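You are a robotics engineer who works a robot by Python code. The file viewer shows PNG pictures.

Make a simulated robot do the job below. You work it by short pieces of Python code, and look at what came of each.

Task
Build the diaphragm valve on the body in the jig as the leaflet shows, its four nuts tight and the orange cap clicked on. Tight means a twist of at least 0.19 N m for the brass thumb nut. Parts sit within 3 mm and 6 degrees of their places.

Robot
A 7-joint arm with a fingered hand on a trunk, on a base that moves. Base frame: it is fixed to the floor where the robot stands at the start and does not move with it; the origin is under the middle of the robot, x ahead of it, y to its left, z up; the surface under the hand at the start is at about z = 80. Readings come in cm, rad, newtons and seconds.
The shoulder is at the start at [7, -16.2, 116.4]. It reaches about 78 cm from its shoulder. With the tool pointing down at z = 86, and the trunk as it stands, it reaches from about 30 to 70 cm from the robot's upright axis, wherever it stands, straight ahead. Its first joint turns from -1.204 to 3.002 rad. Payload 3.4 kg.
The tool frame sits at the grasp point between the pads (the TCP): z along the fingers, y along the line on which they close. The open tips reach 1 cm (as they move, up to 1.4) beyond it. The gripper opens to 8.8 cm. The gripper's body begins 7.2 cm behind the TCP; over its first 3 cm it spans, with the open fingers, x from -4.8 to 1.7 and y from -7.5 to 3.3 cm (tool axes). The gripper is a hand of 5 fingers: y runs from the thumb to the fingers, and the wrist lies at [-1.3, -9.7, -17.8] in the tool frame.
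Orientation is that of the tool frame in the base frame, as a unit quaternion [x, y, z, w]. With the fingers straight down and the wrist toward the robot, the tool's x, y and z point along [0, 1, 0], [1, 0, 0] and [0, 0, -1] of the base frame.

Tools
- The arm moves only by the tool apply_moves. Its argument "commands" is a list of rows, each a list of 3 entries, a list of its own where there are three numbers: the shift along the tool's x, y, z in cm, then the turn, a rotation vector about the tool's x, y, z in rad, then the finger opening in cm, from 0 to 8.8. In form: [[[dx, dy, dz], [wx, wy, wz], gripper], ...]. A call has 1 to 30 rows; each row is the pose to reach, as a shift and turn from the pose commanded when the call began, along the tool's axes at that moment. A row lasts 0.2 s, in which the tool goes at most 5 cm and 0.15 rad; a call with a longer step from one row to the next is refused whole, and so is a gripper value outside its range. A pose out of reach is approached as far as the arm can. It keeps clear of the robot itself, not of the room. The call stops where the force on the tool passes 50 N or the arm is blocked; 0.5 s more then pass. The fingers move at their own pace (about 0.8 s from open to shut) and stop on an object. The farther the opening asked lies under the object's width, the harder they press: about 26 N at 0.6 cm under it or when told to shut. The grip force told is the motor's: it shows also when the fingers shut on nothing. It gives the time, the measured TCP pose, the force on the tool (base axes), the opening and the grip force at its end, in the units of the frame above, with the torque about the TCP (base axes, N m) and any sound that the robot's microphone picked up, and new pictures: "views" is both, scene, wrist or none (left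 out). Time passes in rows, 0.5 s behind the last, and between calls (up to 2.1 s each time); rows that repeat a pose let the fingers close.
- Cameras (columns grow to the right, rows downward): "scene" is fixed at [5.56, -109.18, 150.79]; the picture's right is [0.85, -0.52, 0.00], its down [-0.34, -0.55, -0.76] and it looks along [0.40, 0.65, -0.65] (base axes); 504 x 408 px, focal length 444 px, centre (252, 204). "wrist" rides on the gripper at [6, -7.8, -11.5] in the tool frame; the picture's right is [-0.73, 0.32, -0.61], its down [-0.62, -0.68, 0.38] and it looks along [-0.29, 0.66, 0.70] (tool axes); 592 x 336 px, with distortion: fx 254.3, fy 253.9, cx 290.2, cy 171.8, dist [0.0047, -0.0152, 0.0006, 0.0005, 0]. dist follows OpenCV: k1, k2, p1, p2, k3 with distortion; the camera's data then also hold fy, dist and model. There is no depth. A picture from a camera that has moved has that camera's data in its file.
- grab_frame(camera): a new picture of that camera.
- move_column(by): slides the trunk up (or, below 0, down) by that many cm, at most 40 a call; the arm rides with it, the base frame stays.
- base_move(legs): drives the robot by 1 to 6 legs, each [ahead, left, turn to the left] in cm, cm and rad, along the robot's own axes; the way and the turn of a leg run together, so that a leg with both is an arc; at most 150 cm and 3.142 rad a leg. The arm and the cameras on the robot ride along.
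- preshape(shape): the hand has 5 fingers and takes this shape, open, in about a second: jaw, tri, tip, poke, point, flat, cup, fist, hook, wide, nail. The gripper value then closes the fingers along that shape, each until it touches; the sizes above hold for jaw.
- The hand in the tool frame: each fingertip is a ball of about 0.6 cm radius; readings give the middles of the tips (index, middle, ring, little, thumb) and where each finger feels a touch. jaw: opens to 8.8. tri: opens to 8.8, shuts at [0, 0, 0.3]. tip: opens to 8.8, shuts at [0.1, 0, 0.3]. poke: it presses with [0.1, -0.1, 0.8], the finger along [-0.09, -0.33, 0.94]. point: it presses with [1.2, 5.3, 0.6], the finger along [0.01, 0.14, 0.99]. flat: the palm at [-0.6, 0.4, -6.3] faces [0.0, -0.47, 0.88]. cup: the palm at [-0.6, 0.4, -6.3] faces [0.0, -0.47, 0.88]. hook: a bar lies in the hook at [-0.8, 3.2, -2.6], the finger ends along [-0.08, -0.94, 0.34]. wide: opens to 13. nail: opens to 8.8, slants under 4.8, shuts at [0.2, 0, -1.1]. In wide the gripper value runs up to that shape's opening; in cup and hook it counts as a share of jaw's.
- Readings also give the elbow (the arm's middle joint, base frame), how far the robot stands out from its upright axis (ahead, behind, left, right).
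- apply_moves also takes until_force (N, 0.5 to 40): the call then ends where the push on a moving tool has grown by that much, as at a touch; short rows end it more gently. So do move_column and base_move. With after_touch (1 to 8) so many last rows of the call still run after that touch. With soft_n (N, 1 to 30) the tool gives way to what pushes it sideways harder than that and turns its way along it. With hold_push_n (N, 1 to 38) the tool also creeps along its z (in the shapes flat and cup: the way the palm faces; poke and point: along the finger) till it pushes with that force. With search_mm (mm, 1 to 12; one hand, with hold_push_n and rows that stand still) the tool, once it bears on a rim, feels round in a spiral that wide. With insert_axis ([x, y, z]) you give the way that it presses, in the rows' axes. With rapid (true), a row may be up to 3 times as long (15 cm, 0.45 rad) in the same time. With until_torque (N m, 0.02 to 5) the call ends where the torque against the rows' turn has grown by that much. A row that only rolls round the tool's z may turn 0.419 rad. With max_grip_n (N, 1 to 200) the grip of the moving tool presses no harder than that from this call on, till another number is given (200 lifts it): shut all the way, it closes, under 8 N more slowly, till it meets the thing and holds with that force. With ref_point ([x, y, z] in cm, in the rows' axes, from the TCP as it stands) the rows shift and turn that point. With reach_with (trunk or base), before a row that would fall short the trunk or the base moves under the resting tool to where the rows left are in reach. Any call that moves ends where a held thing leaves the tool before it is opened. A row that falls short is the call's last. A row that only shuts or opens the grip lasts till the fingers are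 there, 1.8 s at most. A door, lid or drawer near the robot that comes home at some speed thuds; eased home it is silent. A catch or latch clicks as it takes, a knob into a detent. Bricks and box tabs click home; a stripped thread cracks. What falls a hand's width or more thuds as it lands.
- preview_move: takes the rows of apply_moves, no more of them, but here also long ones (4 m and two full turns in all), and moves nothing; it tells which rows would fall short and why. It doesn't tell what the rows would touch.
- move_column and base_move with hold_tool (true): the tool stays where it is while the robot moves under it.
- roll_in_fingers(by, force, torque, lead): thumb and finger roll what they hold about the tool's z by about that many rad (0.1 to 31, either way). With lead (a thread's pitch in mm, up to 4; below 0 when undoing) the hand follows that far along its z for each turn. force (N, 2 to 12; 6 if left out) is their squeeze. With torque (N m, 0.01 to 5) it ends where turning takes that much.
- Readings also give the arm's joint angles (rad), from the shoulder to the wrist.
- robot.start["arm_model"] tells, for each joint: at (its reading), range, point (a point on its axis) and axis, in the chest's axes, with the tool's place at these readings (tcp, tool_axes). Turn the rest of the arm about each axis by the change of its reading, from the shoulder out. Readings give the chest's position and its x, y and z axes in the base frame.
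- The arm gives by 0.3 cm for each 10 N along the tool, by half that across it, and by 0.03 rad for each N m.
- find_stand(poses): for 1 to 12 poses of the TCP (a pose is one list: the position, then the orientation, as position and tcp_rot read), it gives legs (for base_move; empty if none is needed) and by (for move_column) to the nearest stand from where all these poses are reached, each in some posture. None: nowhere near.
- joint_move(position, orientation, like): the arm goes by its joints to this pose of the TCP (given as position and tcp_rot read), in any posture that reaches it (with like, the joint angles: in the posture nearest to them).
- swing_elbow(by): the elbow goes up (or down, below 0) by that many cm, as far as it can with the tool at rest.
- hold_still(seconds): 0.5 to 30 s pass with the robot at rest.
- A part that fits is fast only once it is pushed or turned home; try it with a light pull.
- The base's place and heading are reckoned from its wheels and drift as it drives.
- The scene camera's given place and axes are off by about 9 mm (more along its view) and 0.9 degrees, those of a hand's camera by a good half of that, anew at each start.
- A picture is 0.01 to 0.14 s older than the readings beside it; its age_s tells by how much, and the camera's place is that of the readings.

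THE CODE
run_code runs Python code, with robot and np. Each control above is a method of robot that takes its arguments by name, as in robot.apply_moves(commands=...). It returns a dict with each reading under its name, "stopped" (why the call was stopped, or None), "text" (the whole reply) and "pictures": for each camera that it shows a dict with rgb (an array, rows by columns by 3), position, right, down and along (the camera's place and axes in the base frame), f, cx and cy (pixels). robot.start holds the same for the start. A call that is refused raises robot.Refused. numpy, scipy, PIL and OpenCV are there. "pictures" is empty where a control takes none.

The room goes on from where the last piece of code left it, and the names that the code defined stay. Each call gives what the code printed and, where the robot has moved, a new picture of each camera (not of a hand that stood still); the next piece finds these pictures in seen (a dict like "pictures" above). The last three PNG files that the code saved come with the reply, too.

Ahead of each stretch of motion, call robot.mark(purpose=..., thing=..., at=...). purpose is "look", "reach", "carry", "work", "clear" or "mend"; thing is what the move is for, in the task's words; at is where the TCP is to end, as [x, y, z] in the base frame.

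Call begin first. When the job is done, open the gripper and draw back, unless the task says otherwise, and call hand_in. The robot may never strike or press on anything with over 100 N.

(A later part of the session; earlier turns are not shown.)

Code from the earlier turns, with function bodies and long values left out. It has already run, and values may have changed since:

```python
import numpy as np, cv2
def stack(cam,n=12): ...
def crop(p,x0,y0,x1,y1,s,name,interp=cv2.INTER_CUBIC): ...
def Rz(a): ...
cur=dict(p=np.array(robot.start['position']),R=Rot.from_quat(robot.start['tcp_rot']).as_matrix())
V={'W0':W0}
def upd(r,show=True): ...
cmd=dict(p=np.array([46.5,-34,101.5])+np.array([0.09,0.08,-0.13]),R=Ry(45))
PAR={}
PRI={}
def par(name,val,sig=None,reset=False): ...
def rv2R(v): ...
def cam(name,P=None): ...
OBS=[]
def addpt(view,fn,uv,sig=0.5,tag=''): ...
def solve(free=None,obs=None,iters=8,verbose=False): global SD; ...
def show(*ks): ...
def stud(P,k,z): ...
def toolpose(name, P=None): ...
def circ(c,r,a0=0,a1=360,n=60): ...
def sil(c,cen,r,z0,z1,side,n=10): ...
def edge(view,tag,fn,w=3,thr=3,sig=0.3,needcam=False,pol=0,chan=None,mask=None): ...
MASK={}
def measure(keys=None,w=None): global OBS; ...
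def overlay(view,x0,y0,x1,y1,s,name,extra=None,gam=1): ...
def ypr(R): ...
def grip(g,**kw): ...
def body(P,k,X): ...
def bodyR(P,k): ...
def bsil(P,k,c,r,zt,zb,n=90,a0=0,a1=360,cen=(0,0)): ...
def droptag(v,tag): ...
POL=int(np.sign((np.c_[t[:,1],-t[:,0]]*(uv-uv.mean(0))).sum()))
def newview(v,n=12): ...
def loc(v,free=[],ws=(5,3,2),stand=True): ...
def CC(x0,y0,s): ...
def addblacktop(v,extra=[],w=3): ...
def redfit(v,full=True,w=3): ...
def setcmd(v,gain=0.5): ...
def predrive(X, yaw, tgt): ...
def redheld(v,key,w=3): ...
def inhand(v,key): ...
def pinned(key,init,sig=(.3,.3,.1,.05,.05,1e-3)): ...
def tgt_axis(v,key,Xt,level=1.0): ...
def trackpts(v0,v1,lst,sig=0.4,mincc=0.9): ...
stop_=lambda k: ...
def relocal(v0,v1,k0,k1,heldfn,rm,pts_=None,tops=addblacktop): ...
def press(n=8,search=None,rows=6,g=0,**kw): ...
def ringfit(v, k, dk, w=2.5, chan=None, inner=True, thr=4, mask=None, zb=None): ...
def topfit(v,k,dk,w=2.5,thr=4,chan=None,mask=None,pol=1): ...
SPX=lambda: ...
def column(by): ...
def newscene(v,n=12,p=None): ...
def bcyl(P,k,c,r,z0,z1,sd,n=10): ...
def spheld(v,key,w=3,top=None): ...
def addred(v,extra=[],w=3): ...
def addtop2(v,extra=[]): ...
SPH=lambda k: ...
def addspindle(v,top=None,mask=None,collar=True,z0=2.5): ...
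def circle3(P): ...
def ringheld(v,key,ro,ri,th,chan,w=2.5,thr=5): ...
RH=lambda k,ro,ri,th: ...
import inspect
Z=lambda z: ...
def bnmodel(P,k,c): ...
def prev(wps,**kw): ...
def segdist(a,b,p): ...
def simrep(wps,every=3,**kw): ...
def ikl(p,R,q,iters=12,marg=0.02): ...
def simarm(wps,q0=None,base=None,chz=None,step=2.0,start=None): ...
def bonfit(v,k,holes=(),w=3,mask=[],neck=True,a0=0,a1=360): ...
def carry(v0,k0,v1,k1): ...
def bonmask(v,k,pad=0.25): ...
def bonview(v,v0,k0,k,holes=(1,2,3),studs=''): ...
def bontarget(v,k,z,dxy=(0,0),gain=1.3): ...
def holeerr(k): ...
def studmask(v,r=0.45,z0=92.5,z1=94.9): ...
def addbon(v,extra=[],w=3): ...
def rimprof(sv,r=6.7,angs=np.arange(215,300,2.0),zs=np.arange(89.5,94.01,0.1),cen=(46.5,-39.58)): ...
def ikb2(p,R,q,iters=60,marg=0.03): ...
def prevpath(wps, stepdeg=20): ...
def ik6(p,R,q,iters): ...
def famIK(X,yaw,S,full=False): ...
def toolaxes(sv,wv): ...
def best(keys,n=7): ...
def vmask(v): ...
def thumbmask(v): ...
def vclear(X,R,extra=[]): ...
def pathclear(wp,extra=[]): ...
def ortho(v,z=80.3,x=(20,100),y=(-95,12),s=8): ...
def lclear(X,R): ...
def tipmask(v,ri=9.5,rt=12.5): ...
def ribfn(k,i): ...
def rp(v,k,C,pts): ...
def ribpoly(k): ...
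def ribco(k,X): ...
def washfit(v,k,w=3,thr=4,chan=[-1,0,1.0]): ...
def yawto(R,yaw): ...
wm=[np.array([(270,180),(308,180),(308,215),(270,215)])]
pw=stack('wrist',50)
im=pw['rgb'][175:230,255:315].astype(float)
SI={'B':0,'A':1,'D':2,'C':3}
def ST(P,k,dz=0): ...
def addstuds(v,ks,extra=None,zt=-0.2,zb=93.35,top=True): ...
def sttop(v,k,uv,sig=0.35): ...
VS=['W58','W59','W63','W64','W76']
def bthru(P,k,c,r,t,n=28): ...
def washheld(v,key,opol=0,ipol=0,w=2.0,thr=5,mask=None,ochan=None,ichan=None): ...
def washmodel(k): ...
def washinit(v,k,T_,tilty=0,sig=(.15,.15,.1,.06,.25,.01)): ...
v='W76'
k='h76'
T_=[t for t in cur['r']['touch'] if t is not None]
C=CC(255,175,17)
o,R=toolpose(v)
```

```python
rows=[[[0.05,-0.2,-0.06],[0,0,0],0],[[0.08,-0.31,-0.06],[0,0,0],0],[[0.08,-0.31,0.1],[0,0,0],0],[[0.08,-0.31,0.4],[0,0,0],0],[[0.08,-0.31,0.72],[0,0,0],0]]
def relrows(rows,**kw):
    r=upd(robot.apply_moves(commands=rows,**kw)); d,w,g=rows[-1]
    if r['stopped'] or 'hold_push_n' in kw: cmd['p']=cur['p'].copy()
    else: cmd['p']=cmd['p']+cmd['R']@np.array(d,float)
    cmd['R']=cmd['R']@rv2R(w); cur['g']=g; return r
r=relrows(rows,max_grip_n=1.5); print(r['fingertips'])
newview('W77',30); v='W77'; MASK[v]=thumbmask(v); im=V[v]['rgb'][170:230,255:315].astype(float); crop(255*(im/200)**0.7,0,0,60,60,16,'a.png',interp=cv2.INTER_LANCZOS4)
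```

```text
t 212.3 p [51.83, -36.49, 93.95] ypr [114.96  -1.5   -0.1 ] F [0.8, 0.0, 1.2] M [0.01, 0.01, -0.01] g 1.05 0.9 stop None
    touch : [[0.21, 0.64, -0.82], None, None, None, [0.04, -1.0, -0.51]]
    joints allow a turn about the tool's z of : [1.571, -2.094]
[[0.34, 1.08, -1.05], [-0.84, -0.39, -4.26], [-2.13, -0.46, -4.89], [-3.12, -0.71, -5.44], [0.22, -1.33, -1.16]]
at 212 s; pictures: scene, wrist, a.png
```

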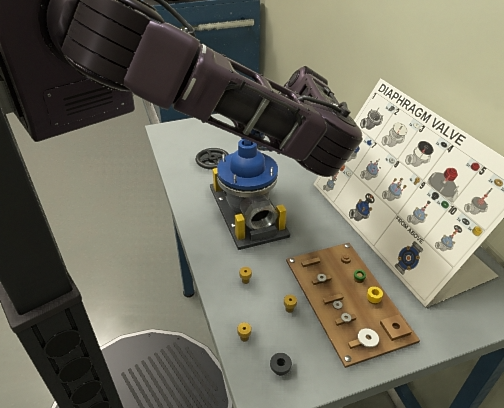

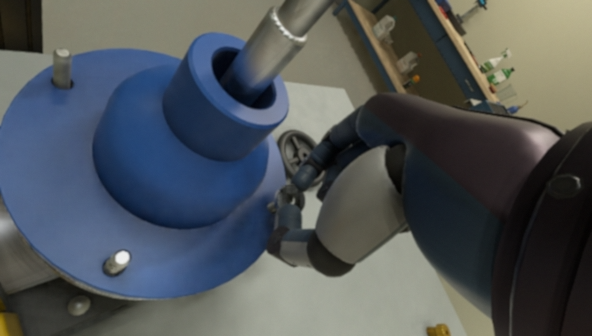

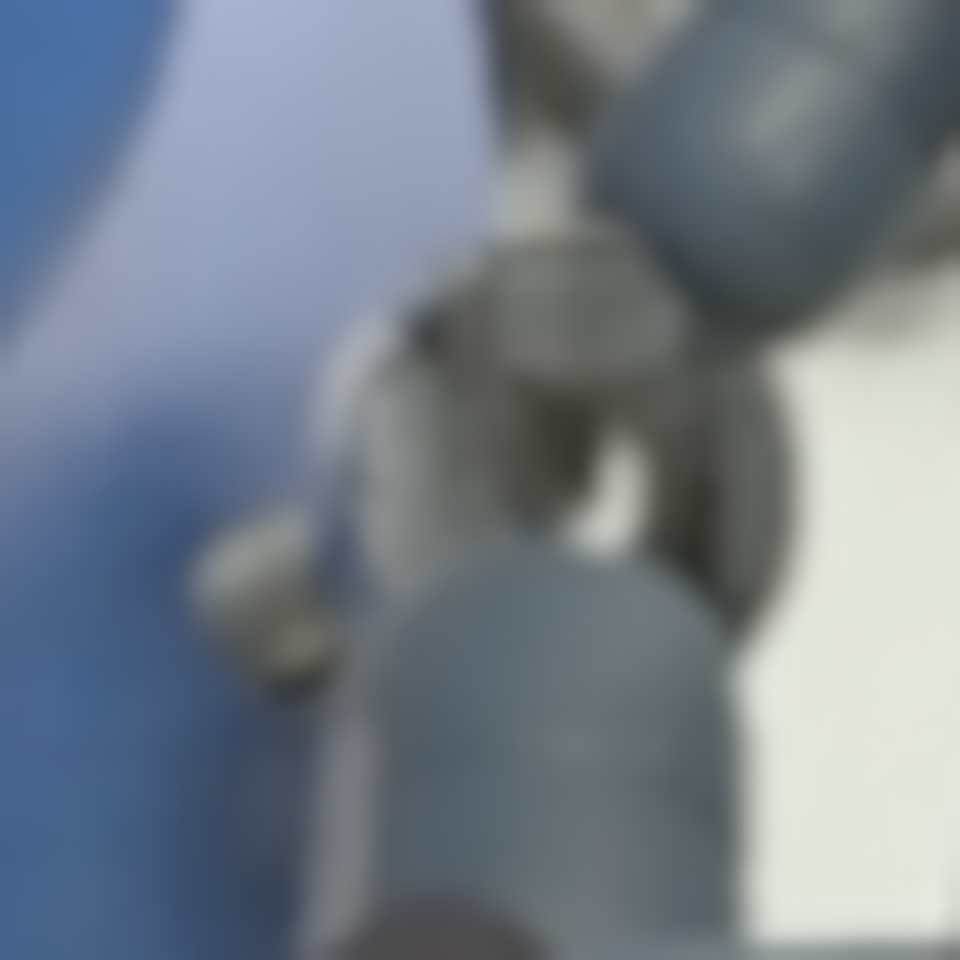

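```python
v='W77'; PRI['v_'+v]=(PAR['v_W76'].copy(),np.array([.1,.1,.08,.002,.002,.002])); PAR['v_'+v][:]=PAR['v_W76']
addbon(v,wm); addstuds(v,'CD'); trackpts('W76',v,[((lambda P:ST(P,'C')),6),((lambda P:ST(P,'D')),6)],sig=0.3,mincc=0.85); loc(v,stand=False,ws=(4,3,2))
k='h77'; carry('W76','h76',v,k); PRI[k]=(PAR[k].copy(),np.array([.15,.15,.1,.25,.25,.01])); MASK[v]=tipmask(v,9,11.5)
edge(v,'hw_o',lambda P,c:bsil(P,'h77',c,P['wad'][0],-0.02,-P['wt'][0]+0.02,n=48),needcam=True,w=2,thr=10)
for w in (2.5,2,1.5): measure(lambda q:q[0]==v and q[1].startswith('hw'),w=w); solve(free=[k])
show(k); o,R=toolpose(v); print(inhand(v,k),'normal in tool',(R.T@bodyR(PAR,k)[:,2]).round(2),'mid',(R.T@(body(PAR,k,[0,0,-0.15])-o)).round(2),'stud in tool',(R.T@(ST(PAR,'B')-o)).round(2))
overlay(v,255,170,315,230,16,'a.png',gam=0.6,extra=washmodel(k)+[circ(ST(PAR,'B'),0.21,0,359),circ(ST(PAR,'B',-0.1),0.3,0,359),circ(ST(PAR,'B',-1.73),0.34,0,359)])
```

```text
fit: n 97 median|r| 0.194
fit: n 97 median|r| 0.208
fit: n 96 median|r| 0.202
v_W77 [ 0.0996  0.1266 -0.006  -0.0034 -0.002   0.0011] +- [0.007 0.012 0.006 0.001 0.001 0.001]
fit: n 23 median|r| 0.114
fit: n 23 median|r| 0.183
fit: n 26 median|r| 0.158
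h77 [ 51.558 -36.325  94.777   0.21    0.201  -0.   ] +- [0.01  0.075 0.077 0.022 0.033 0.01 ]
(array([ 0.13, -0.08, -0.81]), array([12.02, 11.5 ])) normal in tool [-0.09 -0.25 -0.96] mid [ 0.15 -0.04 -0.66] stud in tool [ 0.32 -0.04 -0.77]
at 212 s; pictures: a.png
```

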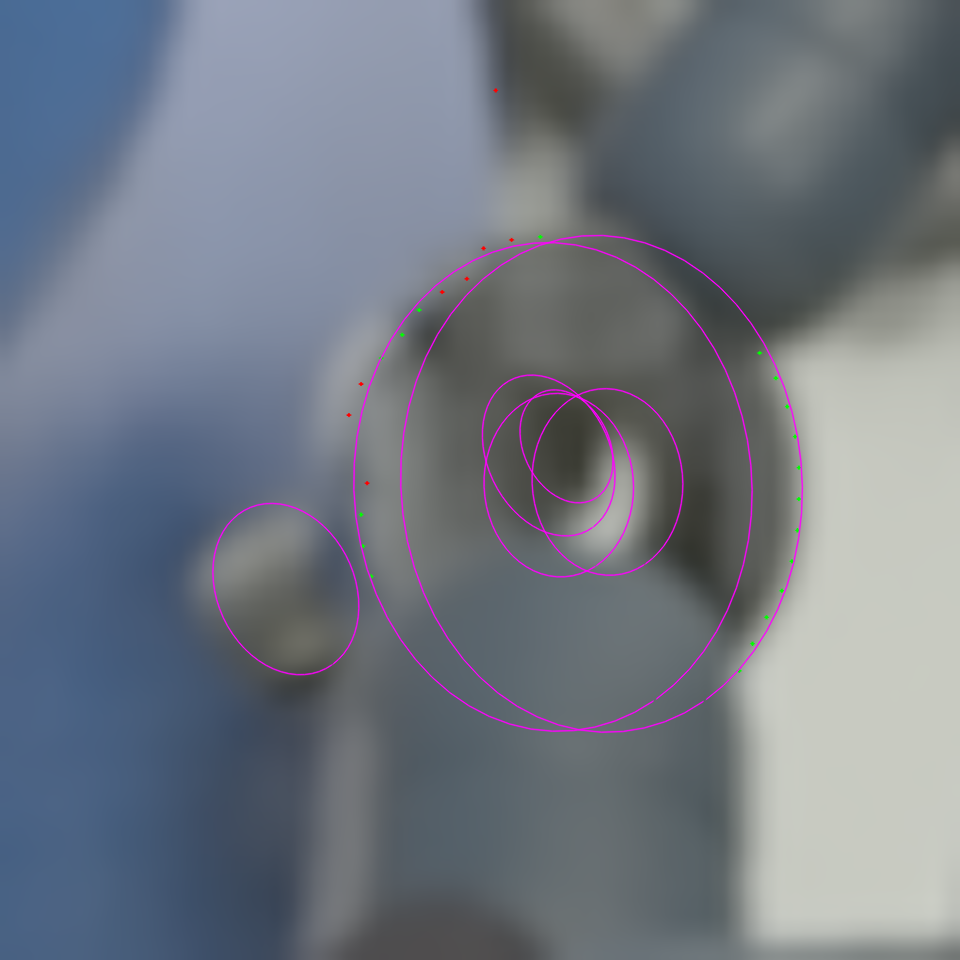

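```python
r=relrows([[[0.1,0.02,-0.03],[0,0,0],0],[[0.14,0.02,0.0],[0,0,0],0],[[0.14,0.02,0.25],[0,0,0],0],[[0.14,0.02,0.48],[0,0,0],0]]); print(r['fingertips'])
newview('W78',30); v='W78'; MASK[v]=thumbmask(v)
PRI['v_'+v]=(PAR['v_W77'].copy(),np.array([.1,.1,.08,.002,.002,.002])); PAR['v_'+v][:]=PAR['v_W77']
addbon(v,wm); addstuds(v,'CD'); trackpts('W77',v,[((lambda P:ST(P,'C')),6),((lambda P:ST(P,'D')),6)],sig=0.3,mincc=0.85); loc(v,stand=False,ws=(4,3,2))
o,R=toolpose(v); print('stud in tool',(R.T@(ST(PAR,'B')-o)).round(2))
im=V[v]['rgb'][170:230,255:315].astype(float); crop(255*(im/200)**0.7,0,0,60,60,16,'a.png',interp=cv2.INTER_LANCZOS4)
overlay(v,255,170,315,230,16,'b.png',gam=0.6,extra=[circ(ST(PAR,'B'),0.21,0,359),circ(ST(PAR,'B',-0.1),0.3,0,359),circ(ST(PAR,'B',-1.73),0.34,0,359)])
```

```text
t 213.8 p [51.87, -36.48, 93.48] ypr [114.85  -1.5   -0.1 ] F [-0.9, -1.0, -0.1] M [0.01, -0.03, 0.01] g 0.74 1.0 stop stopped in row 4: the held thing left the tool; the commanded pose is now the measured one
    touch : [[0.14, 0.33, -1.16], None, None, None, [0.09, -0.74, -0.74]]
    joints allow a turn about the tool's z of : [1.571, -2.094]
    stopped in row 4 : the held thing left the tool; the commanded pose is now the measured one
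[[0.27, 0.84, -1.03], [-0.84, -0.39, -4.26], [-2.13, -0.46, -4.89], [-3.12, -0.71, -5.44], [0.22, -1.25, -1.18]]
fit: n 98 median|r| 0.226
fit: n 96 median|r| 0.231
fit: n 95 median|r| 0.231
v_W78 [ 0.2374  0.1136  0.0585 -0.0033 -0.0011  0.0004] +- [0.007 0.011 0.006 0.001 0.001 0.001]
stud in tool [ 0.12 -0.04 -1.31]
at 214 s; pictures: scene, wrist, a.png, b.png
```

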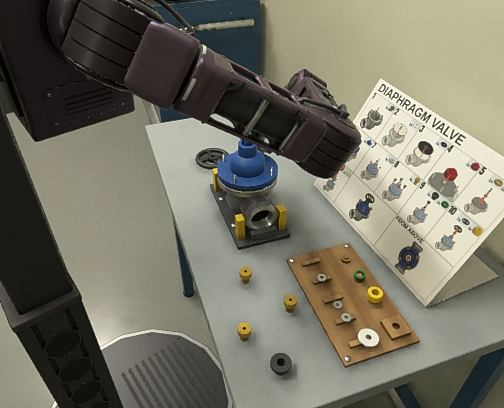

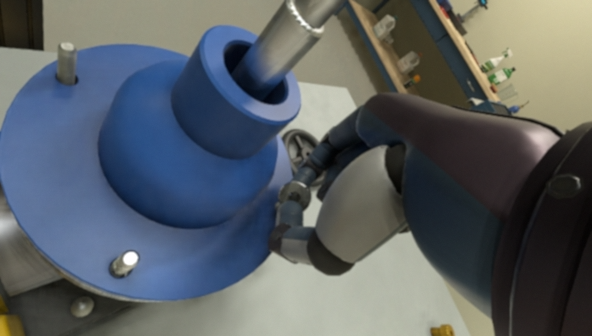

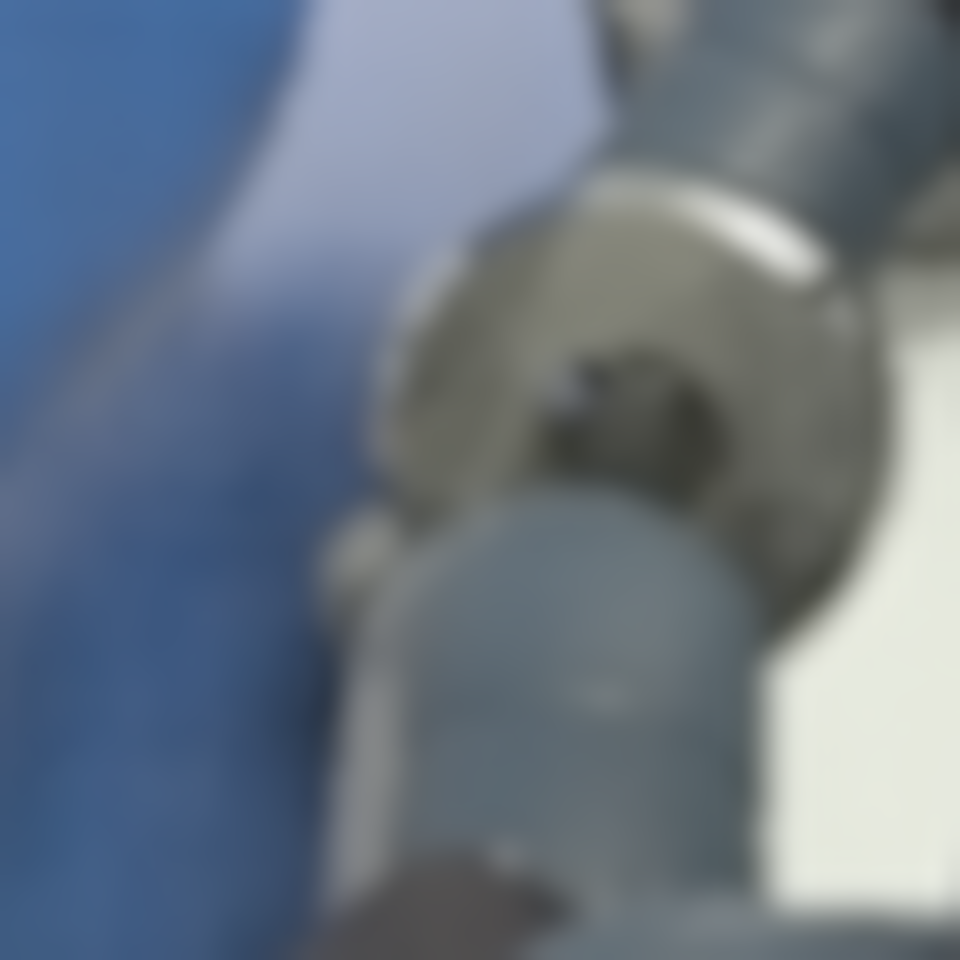

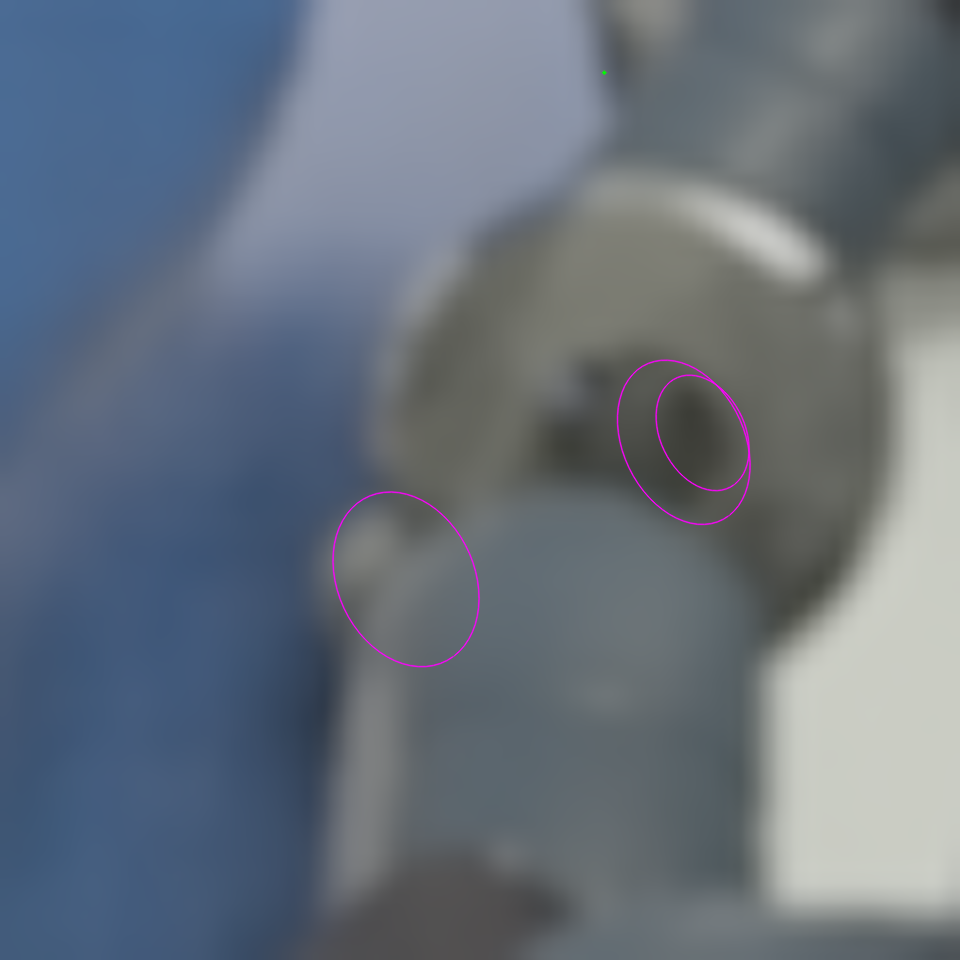

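```python
v='W78'; k='h78'; o,R=toolpose(v); MASK[v]=tipmask(v,0.1,12); C=CC(255,170,16)
def nrm2rv(nt):
    nw=R@(np.array(nt,float)/np.linalg.norm(nt)); rv=np.cross([0,0,1],nw); return rv*np.arccos(nw[2])/np.linalg.norm(rv)
rv=nrm2rv([0.2,-0.65,-0.72]); par(k,[*(o+R@np.array([0.25,-0.2,-1.25])),rv[0],rv[1],0],[.3,.3,.3,.4,.4,.01],reset=True)
addpt(v,lambda P:body(P,'h78',[0,0,0]),C(632,442),0.5,'man'); solve(free=[k]); droptag(v,'man')
edge(v,'hw_o',lambda P,c:bsil(P,'h78',c,P['wad'][0],-0.02,-P['wt'][0]+0.02,n=48),needcam=True,w=2,thr=6)
edge(v,'hw_i',lambda P:body(P,'h78',circ([0,0,0],P['wad'][1],n=24)),w=2,thr=4,pol=POL)
for w in (2.5,2,1.5): measure(lambda q:q[0]==v and q[1].startswith('hw'),w=w); solve(free=[k])
show(k); print(inhand(v,k),'normal in tool',(R.T@bodyR(PAR,k)[:,2]).round(2),'mid',(R.T@(body(PAR,k,[0,0,-0.15])-o)).round(2),'stud in tool',(R.T@(ST(PAR,'B')-o)).round(2))
print('stud tip in washer frame',(bodyR(PAR,k).T@(ST(PAR,'B')-PAR[k][:3])).round(2))
overlay(v,255,170,315,230,16,'a.png',gam=0.6,extra=washmodel(k)+[circ(ST(PAR,'B'),0.21,0,359)])
pw=stack('wrist',80); im=pw['rgb'][180:215,277:312].astype(float); crop(np.clip((im-35)/90,0,1)*255,0,0,35,35,26,'b.png',interp=cv2.INTER_LANCZOS4)
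```

```text
fit: n 2 median|r| 0.007
fit: n 57 median|r| 0.244
fit: n 56 median|r| 0.208
fit: n 56 median|r| 0.207
h78 [ 51.255 -36.708  94.758   1.04    0.049   0.   ] +- [0.008 0.049 0.045 0.04  0.048 0.01 ]
(array([ 0.37, -0.3 , -1.33]), array([59.6,  2.8])) normal in tool [ 0.33 -0.79 -0.52] mid [ 0.32 -0.18 -1.25] stud in tool [ 0.12 -0.04 -1.31]
stud tip in washer frame [ 0.13  0.16 -0.3 ]
at 214 s; pictures: a.png, b.png
```

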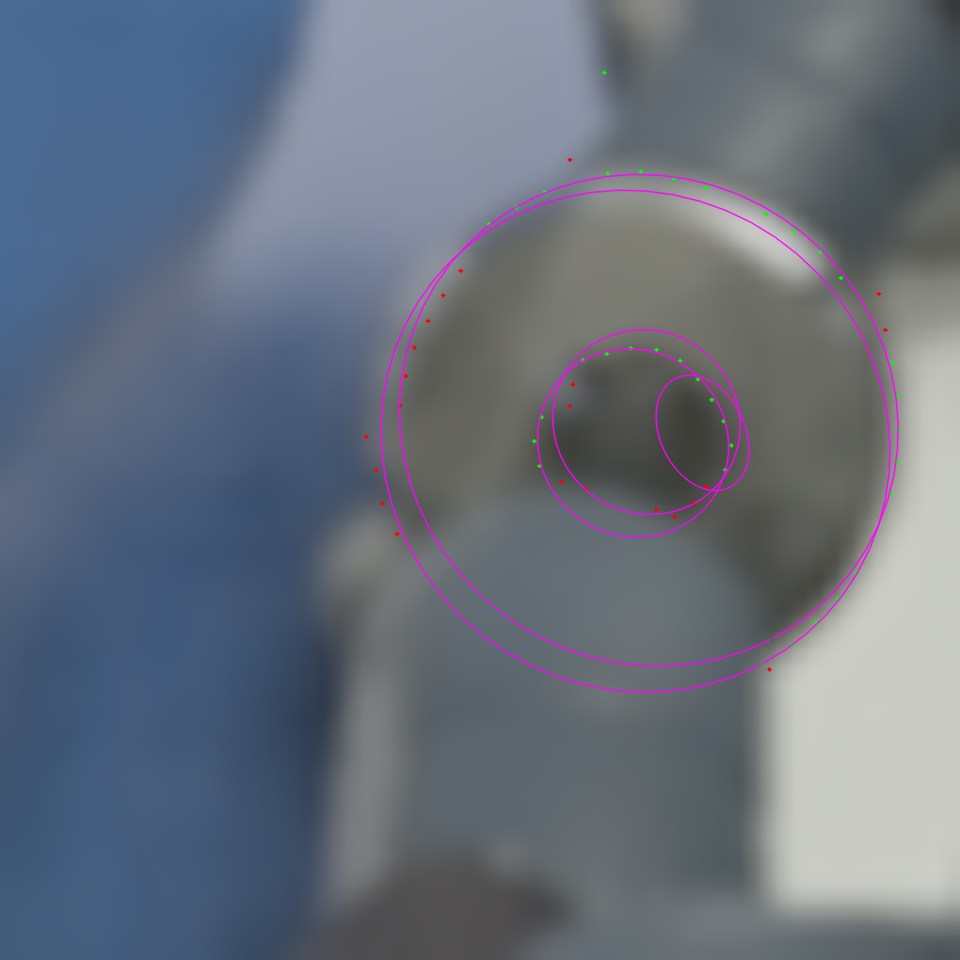

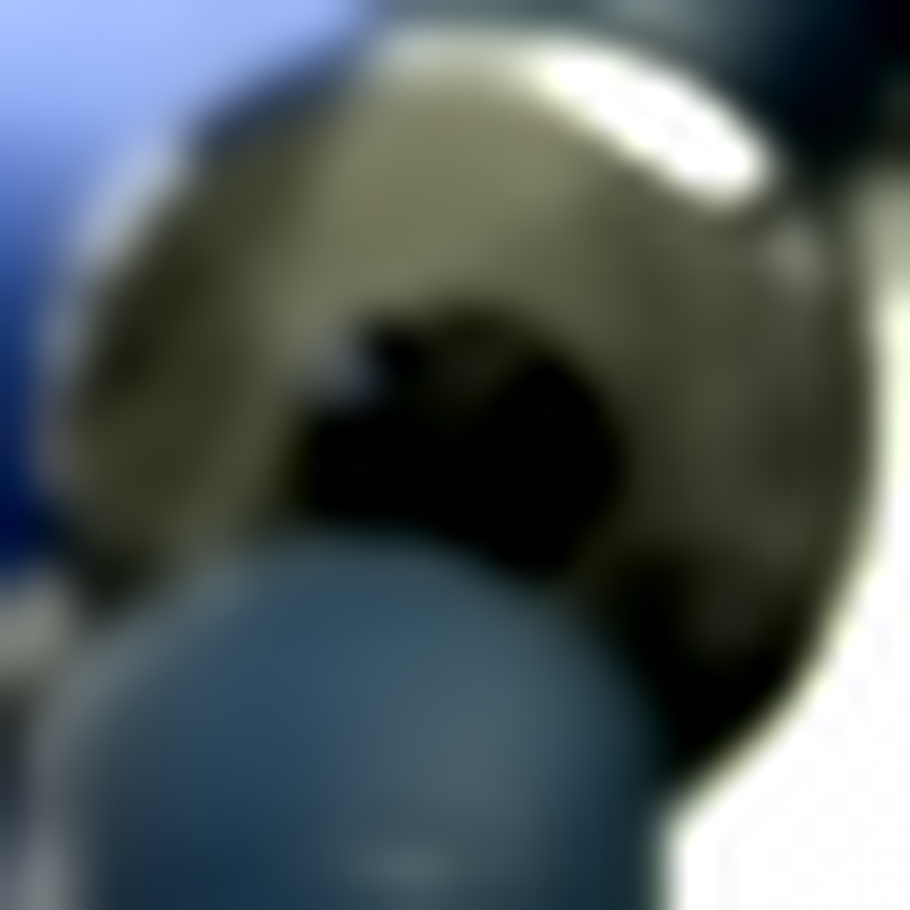

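```python
robot.mark(purpose='mend',thing='washer',at=[float(x) for x in cmd['p']])
r=grip(1.5); print(r['fingertips'])
newview('W79',30); v='W79'; im=V[v]['rgb'][165:245,250:320].astype(float); crop(255*(im/200)**0.7,0,0,70,80,12,'a.png',interp=cv2.INTER_LANCZOS4)
```

```text
t 215.0 p [51.88, -36.52, 93.44] ypr [114.85  -1.5   -0.1 ] F [-0.1, 0.0, 0.0] M [0.0, -0.03, -0.01] g 1.58 0.1 stop None
    mean force : [-0.14, -0.02, -0.22]
    joints allow a turn about the tool's z of : [1.571, -2.094]
[[0.23, 1.4, -1.09], [-0.81, -0.42, -3.98], [-2.14, -0.54, -4.64], [-3.16, -0.74, -5.37], [0.16, -1.33, -1.21]]
at 215 s; pictures: scene, wrist, a.png
```

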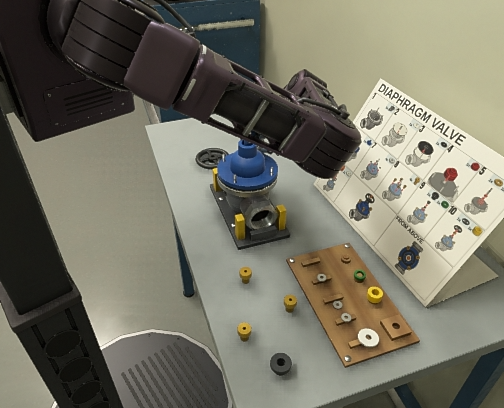

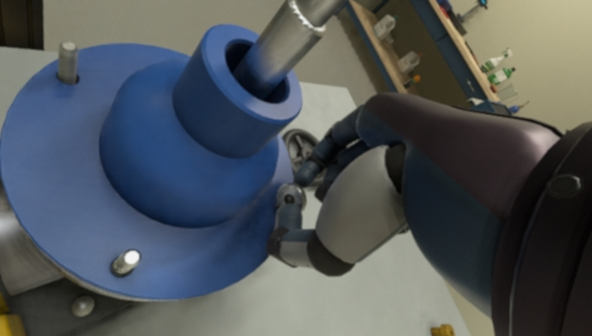

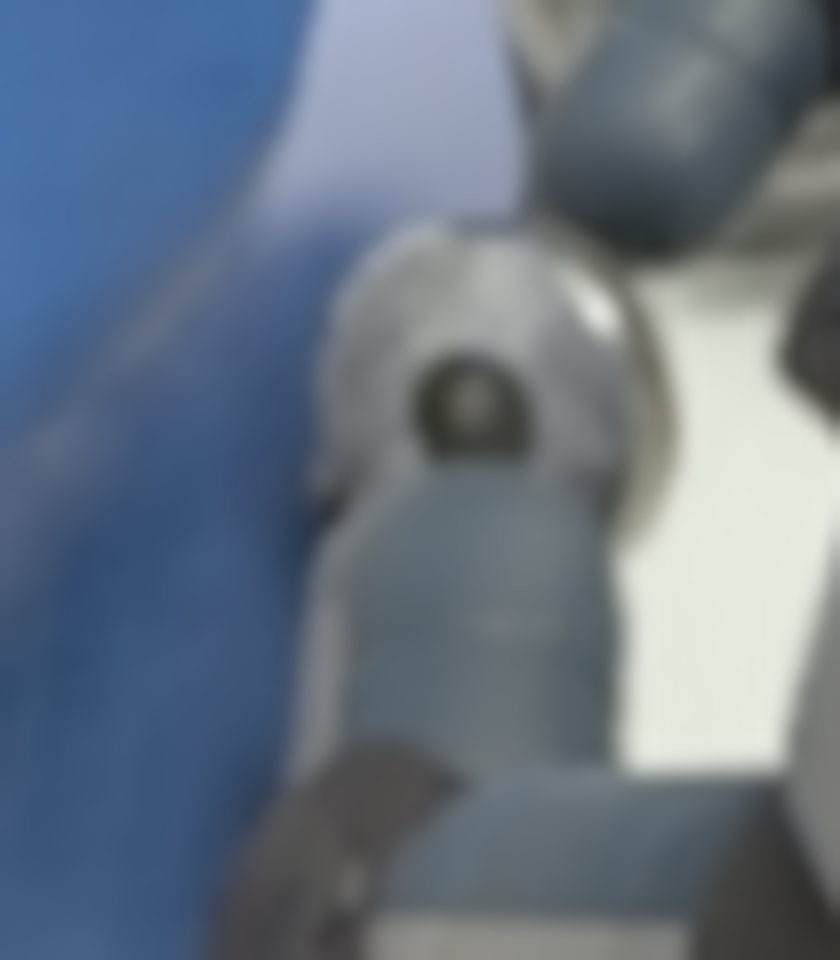

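```python
v='W79'; PRI['v_'+v]=(PAR['v_W78'].copy(),np.array([.1,.1,.08,.002,.002,.002])); PAR['v_'+v][:]=PAR['v_W78']; MASK[v]=thumbmask(v)
addbon(v,wm); addstuds(v,'CD'); trackpts('W78',v,[((lambda P:ST(P,'C')),6),((lambda P:ST(P,'D')),6)],sig=0.3,mincc=0.85); loc(v,stand=False,ws=(3,2))
k='h79'; o,R=toolpose(v); MASK[v]=tipmask(v,9,12.5); C=CC(250,165,12)
rv=nrm2rv([0.75,-0.5,-0.4]); par(k,[*(o+R@np.array([0.45,-0.2,-0.9])),rv[0],rv[1],0],[.3,.3,.3,.5,.5,.01],reset=True)
addpt(v,lambda P:body(P,'h79',[0,0,0]),C(472,412),0.5,'man'); solve(free=[k]); droptag(v,'man')
edge(v,'hw_o',lambda P,c:bsil(P,'h79',c,P['wad'][0],-0.02,-P['wt'][0]+0.02,n=48),needcam=True,w=2,thr=6)
edge(v,'hw_i',lambda P:body(P,'h79',circ([0,0,0],P['wad'][1],n=24)),w=2,thr=4,pol=POL)
for w in (2.5,2,1.5): measure(lambda q:q[0]==v and q[1].startswith('hw'),w=w); solve(free=[k])
show(k); print(inhand(v,k),'normal in tool',(R.T@bodyR(PAR,k)[:,2]).round(2),'mid',(R.T@(body(PAR,k,[0,0,-0.15])-o)).round(2),'stud in tool',(R.T@(ST(PAR,'B')-o)).round(2),'flange z in tool',o[2]-93.0)
print('stud tip in washer frame',(bodyR(PAR,k).T@(ST(PAR,'B')-PAR[k][:3])).round(2))
overlay(v,260,172,320,232,16,'a.png',gam=0.6,extra=washmodel(k)+[circ(ST(PAR,'B'),0.21,0,359),circ(ST(PAR,'B',-1.73),0.3,0,359)])
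pw=stack('wrist',80); im=pw['rgb'][175:220,268:313].astype(float); crop(np.clip((im-30)/140,0,1)*255,0,0,45,45,21,'b.png',interp=cv2.INTER_LANCZOS4)
newscene('S79',40); crop(V['S79'],235,135,285,185,18,'c.png')
```

```text
fit: n 98 median|r| 0.209
fit: n 98 median|r| 0.206
v_W79 [ 0.2454  0.1122  0.0535 -0.0031 -0.001   0.0008] +- [0.007 0.01  0.006 0.001 0.001 0.001]
fit: n 2 median|r| 0.007
fit: n 52 median|r| 0.278
fit: n 50 median|r| 0.189
fit: n 47 median|r| 0.183
h79 [ 51.215 -37.049  94.607   1.397  -0.134   0.   ] +- [0.009 0.061 0.062 0.02  0.041 0.01 ]
(array([ 0.54, -0.56, -1.23]), array([80.07, -7.69])) normal in tool [ 0.5  -0.85 -0.18] mid [ 0.47 -0.43 -1.2 ] stud in tool [ 0.11 -0.   -1.35] flange z in tool 0.39210478364915957
stud tip in washer frame [ 0.11  0.23 -0.66]
at 215 s; pictures: a.png, b.png, c.png
```

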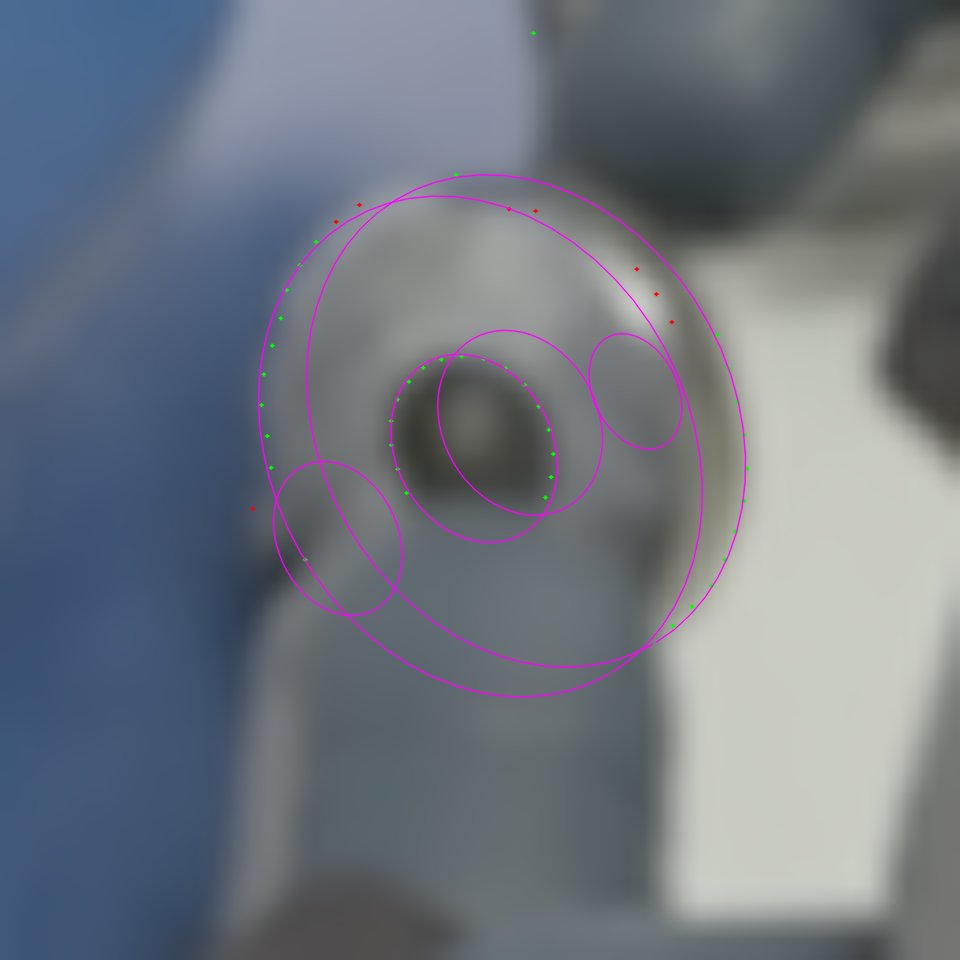

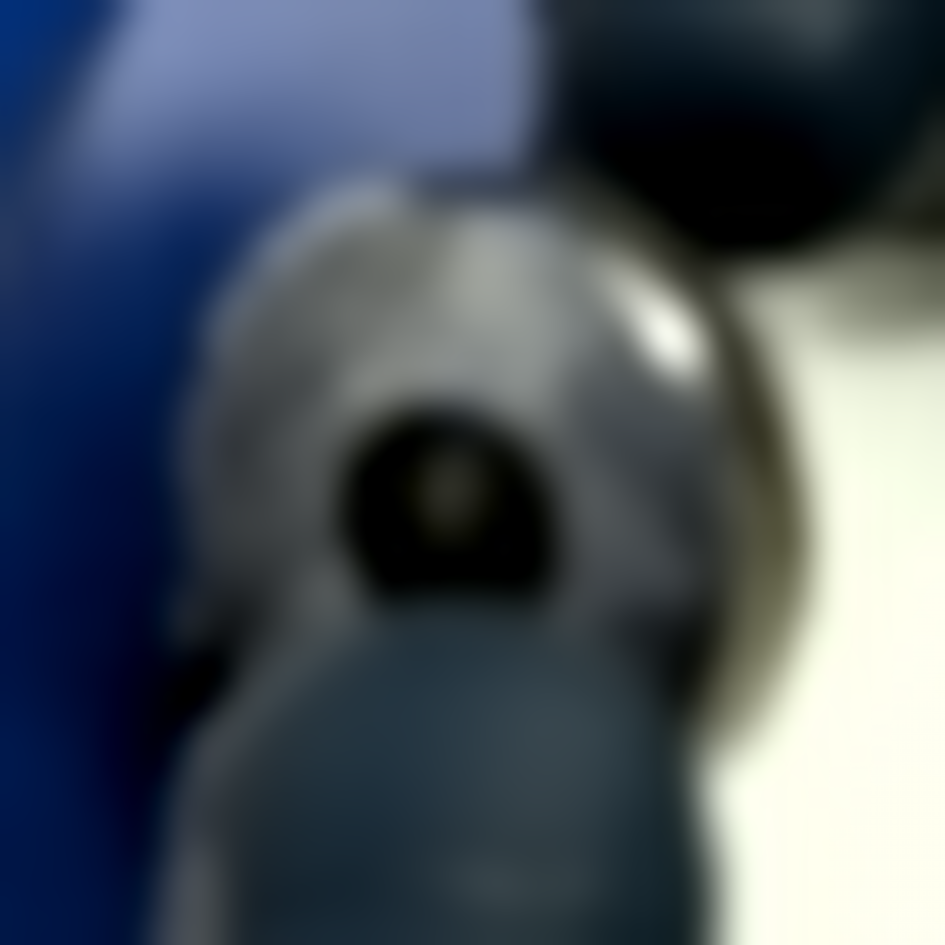

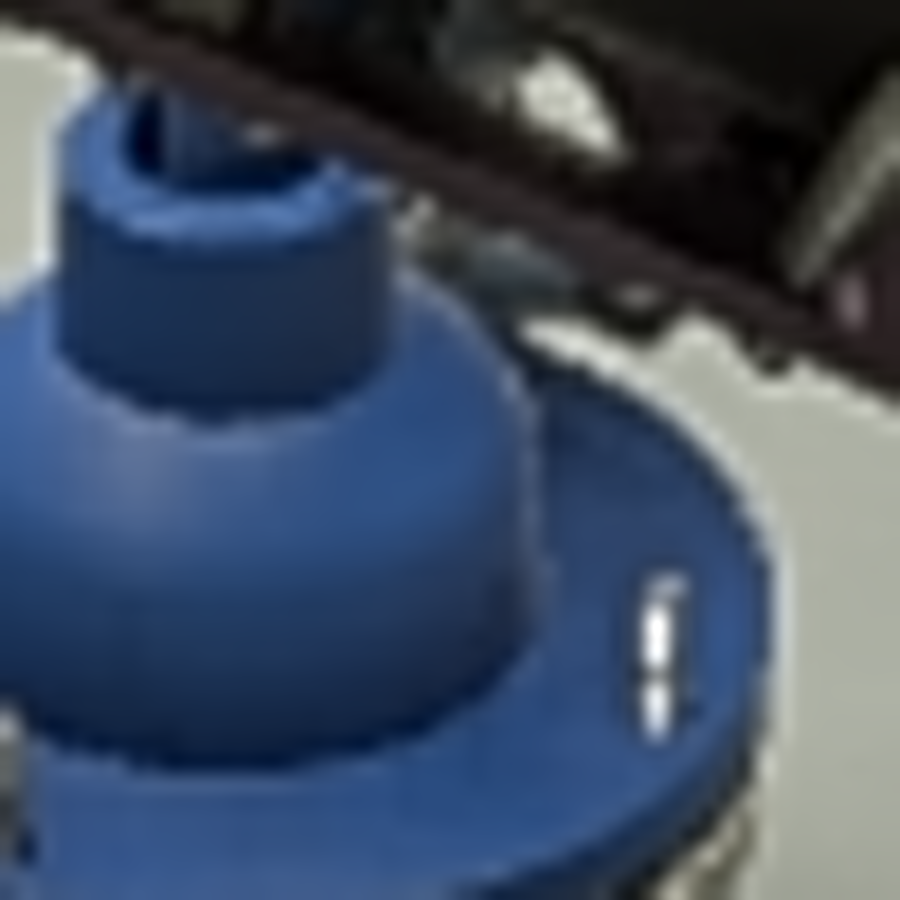

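```python
r=grip(0,max_grip_n=2.5); print(r['fingertips'])
newview('W80',20)
im=V['W80']['rgb'][165:245,250:320].astype(float); crop(255*(im/200)**0.7,0,0,70,80,12,'a.png',interp=cv2.INTER_LANCZOS4)
```

```text
t 220.1 p [51.86, -36.51, 93.45] ypr [114.85  -1.5   -0.1 ] F [-0.8, 1.6, 0.8] M [-0.01, -0.01, -0.02] g 0.52 2.5 stop None
    mean force : [-0.36, 0.14, 0.32]
    touch : [[0.13, 0.26, -0.87], None, None, None, [0.12, -0.6, -1.07]]
    joints allow a turn about the tool's z of : [1.571, -2.094]
[[0.26, 0.7, -1.05], [-0.63, -0.21, -4.42], [-2.12, -0.67, -5.02], [-2.99, -0.58, -5.53], [0.12, -1.16, -1.22]]
at 220 s; pictures: scene, wrist, a.png
```

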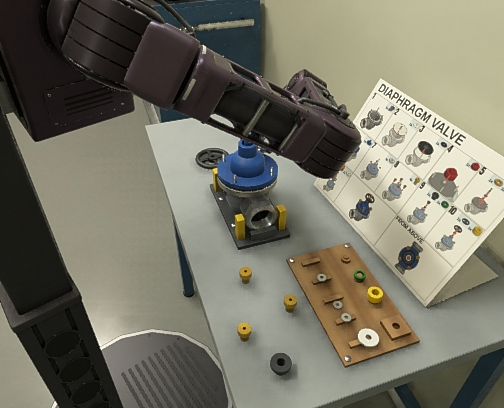

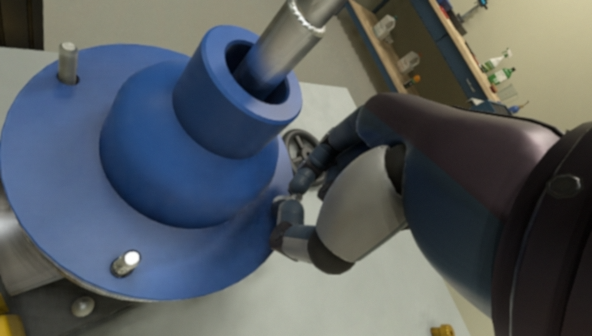

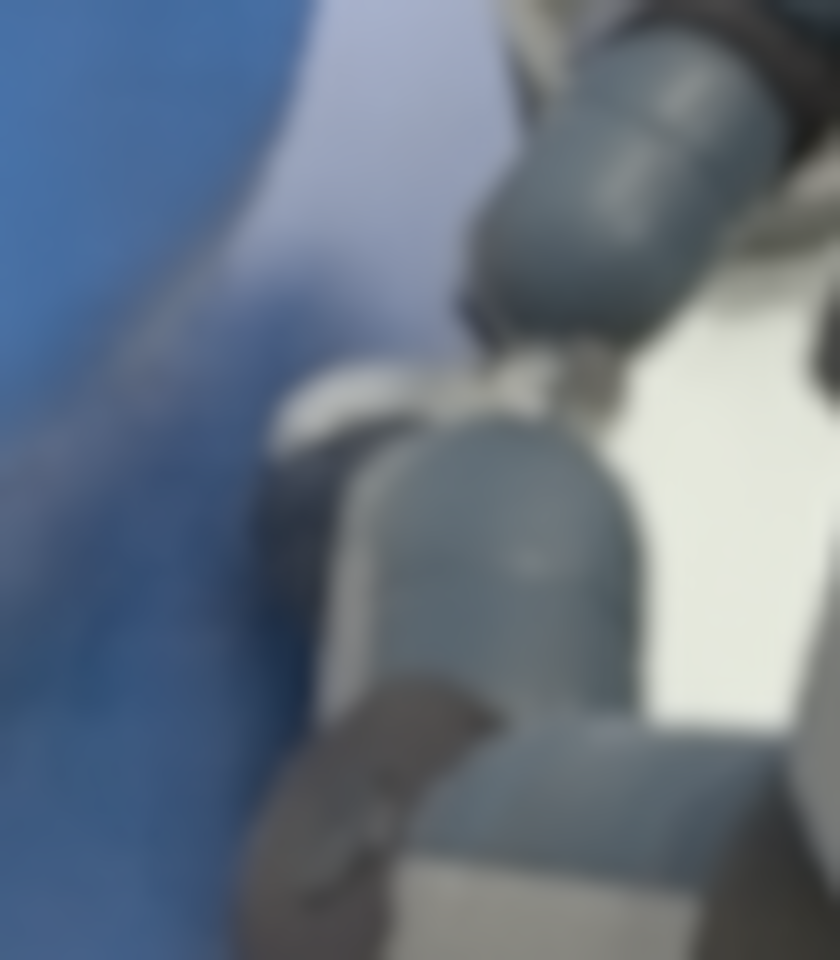

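```python
v='W80'; PRI['v_'+v]=(PAR['v_W79'].copy(),np.array([.1,.1,.08,.002,.002,.002])); PAR['v_'+v][:]=PAR['v_W79']; MASK[v]=thumbmask(v)
addbon(v,wm); addstuds(v,'CD'); trackpts('W79',v,[((lambda P:ST(P,'C')),6),((lambda P:ST(P,'D')),6)],sig=0.3,mincc=0.85); loc(v,stand=False,ws=(3,2))
o,R=toolpose(v); k='h80'; print('stud in tool',(R.T@(ST(PAR,'B')-o)).round(2),o[2]-93.0)
def setw(k,mid,nt):
    rv=nrm2rv(nt); nw=R@(np.array(nt,float)/np.linalg.norm(nt)); par(k,[*(o+R@np.array(mid)+0.15*nw),rv[0],rv[1],0],[.3,.3,.1,.2,.2,.01],reset=True)
setw(k,[0.35,-0.45,-0.5],[0.05,-1,0])
overlay(v,260,172,320,232,16,'a.png',gam=0.5,extra=washmodel(k)+[circ(ST(PAR,'B'),0.21,0,359),circ(ST(PAR,'B',-1.73),0.3,0,359)])
pw=stack('wrist',60); im=pw['rgb'][172:232,260:320].astype(float); crop(np.clip((im-10)/120,0,1)**0.8*255,0,0,60,60,16,'b.png',interp=cv2.INTER_LANCZOS4)
```

```text
fit: n 99 median|r| 0.185
fit: n 98 median|r| 0.184
v_W80 [ 0.2394  0.1189  0.0578 -0.003  -0.0011  0.0007] +- [0.007 0.01  0.006 0.001 0.001 0.001]
stud in tool [ 0.09 -0.02 -1.33] 0.40895191571310363
at 220 s; pictures: a.png, b.png
```

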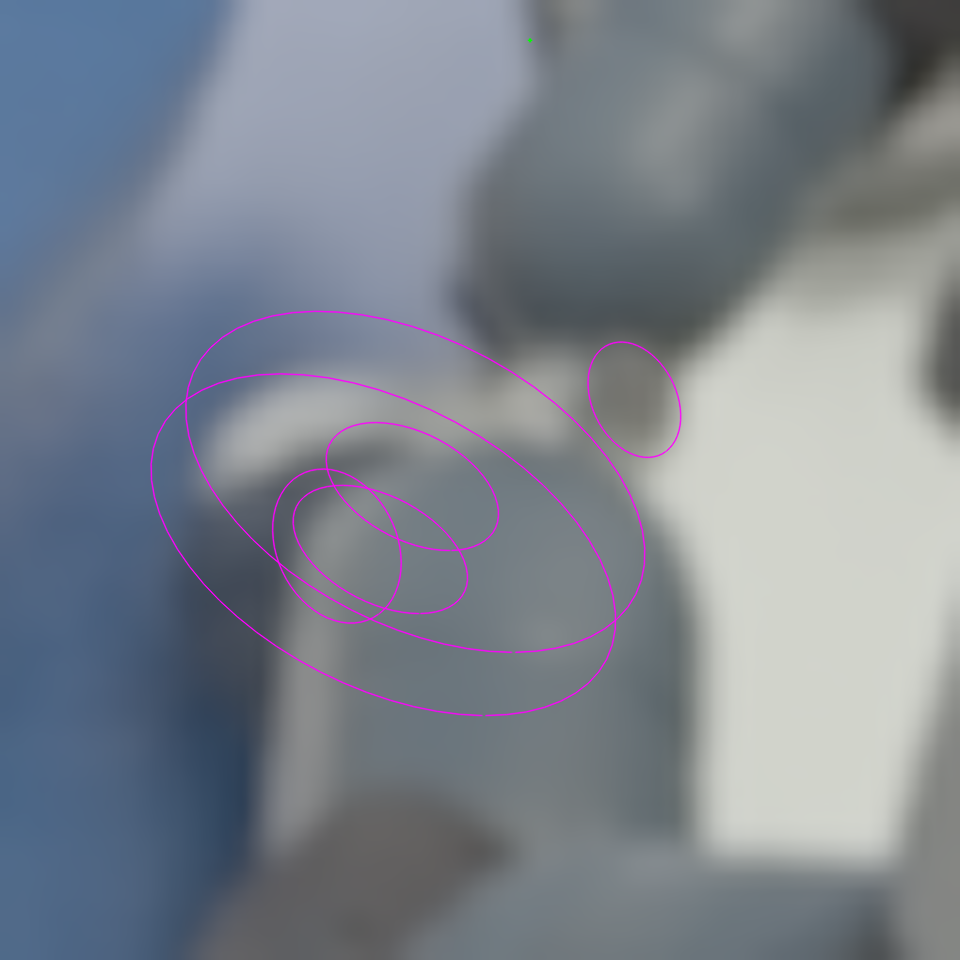

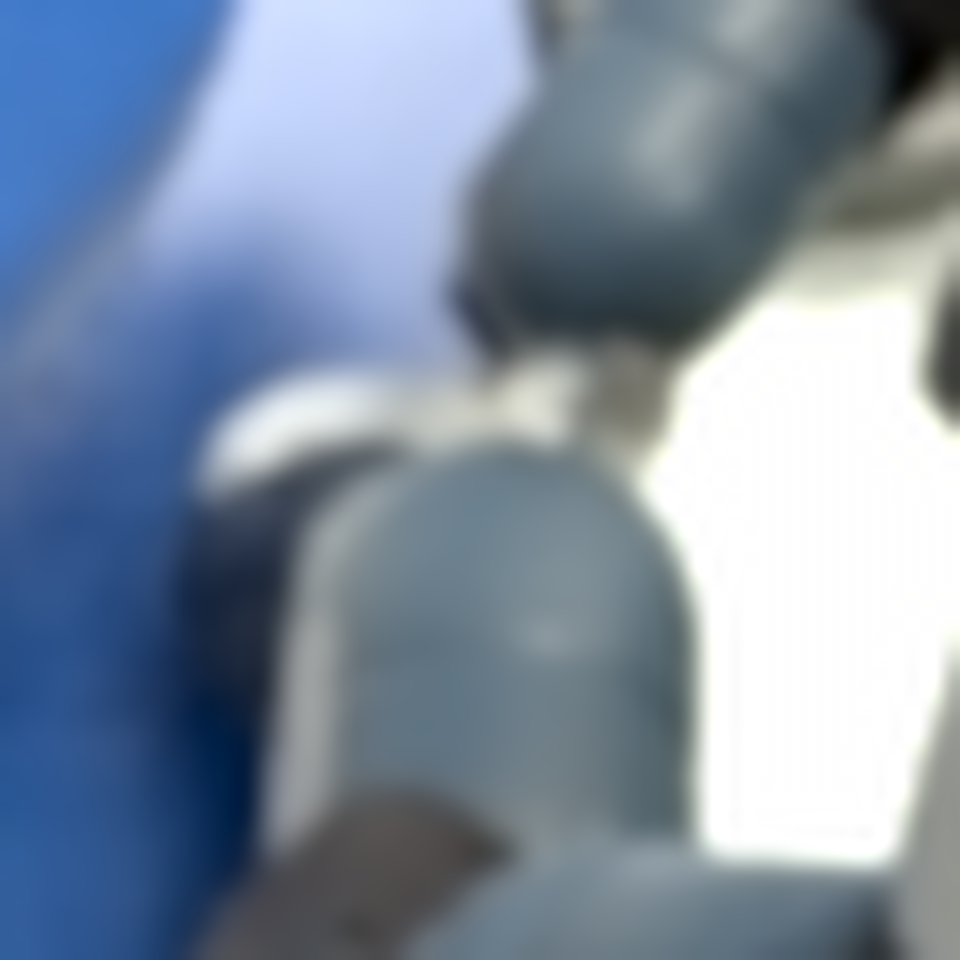

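```python
r=relrows([[[0,-0.03,0.1],[0,0,0],0.95],[[0,-0.03,0.35],[0,0,0],0.95],[[0,-0.03,0.58],[0,0,0],0.95]]); print(r['fingertips'])
r=grip(0,max_grip_n=3); print(r['fingertips'])
newview('W81',20); T_=r.get('touch')
im=V['W81']['rgb'][165:245,250:320].astype(float); crop(255*(im/200)**0.6,0,0,70,80,12,'a.png',interp=cv2.INTER_LANCZOS4)
```

```text
t 221.2 p [51.6, -36.58, 92.92] ypr [114.85  -1.5   -0.1 ] F [0.1, -0.1, 0.8] M [0.05, -0.03, -0.02] g 0.97 0.0 stop None
    joints allow a turn about the tool's z of : [1.571, -2.094]
[[0.12, 1.03, -1.03], [-0.77, -0.34, -4.22], [-2.06, -0.6, -4.87], [-3.11, -0.55, -5.44], [0.11, -1.24, -1.21]]
t 226.4 p [51.59, -36.57, 92.91] ypr [114.85  -1.5   -0.1 ] F [0.4, 0.5, 0.1] M [0.02, 0.0, 0.03] g 0.47 3.0 stop None
    mean force : [-0.07, -0.15, -0.02]
    touch : [[0.15, 0.4, -0.85], None, None, None, [0.03, -0.59, -1.09]]
    joints allow a turn about the tool's z of : [1.571, -2.094]
[[0.31, 0.74, -0.99], [-0.67, -0.37, -4.45], [-2.08, -0.53, -5.1], [-3.07, -0.6, -5.57], [0.2, -1.11, -1.14]]
at 226 s; pictures: scene, wrist, a.png
```

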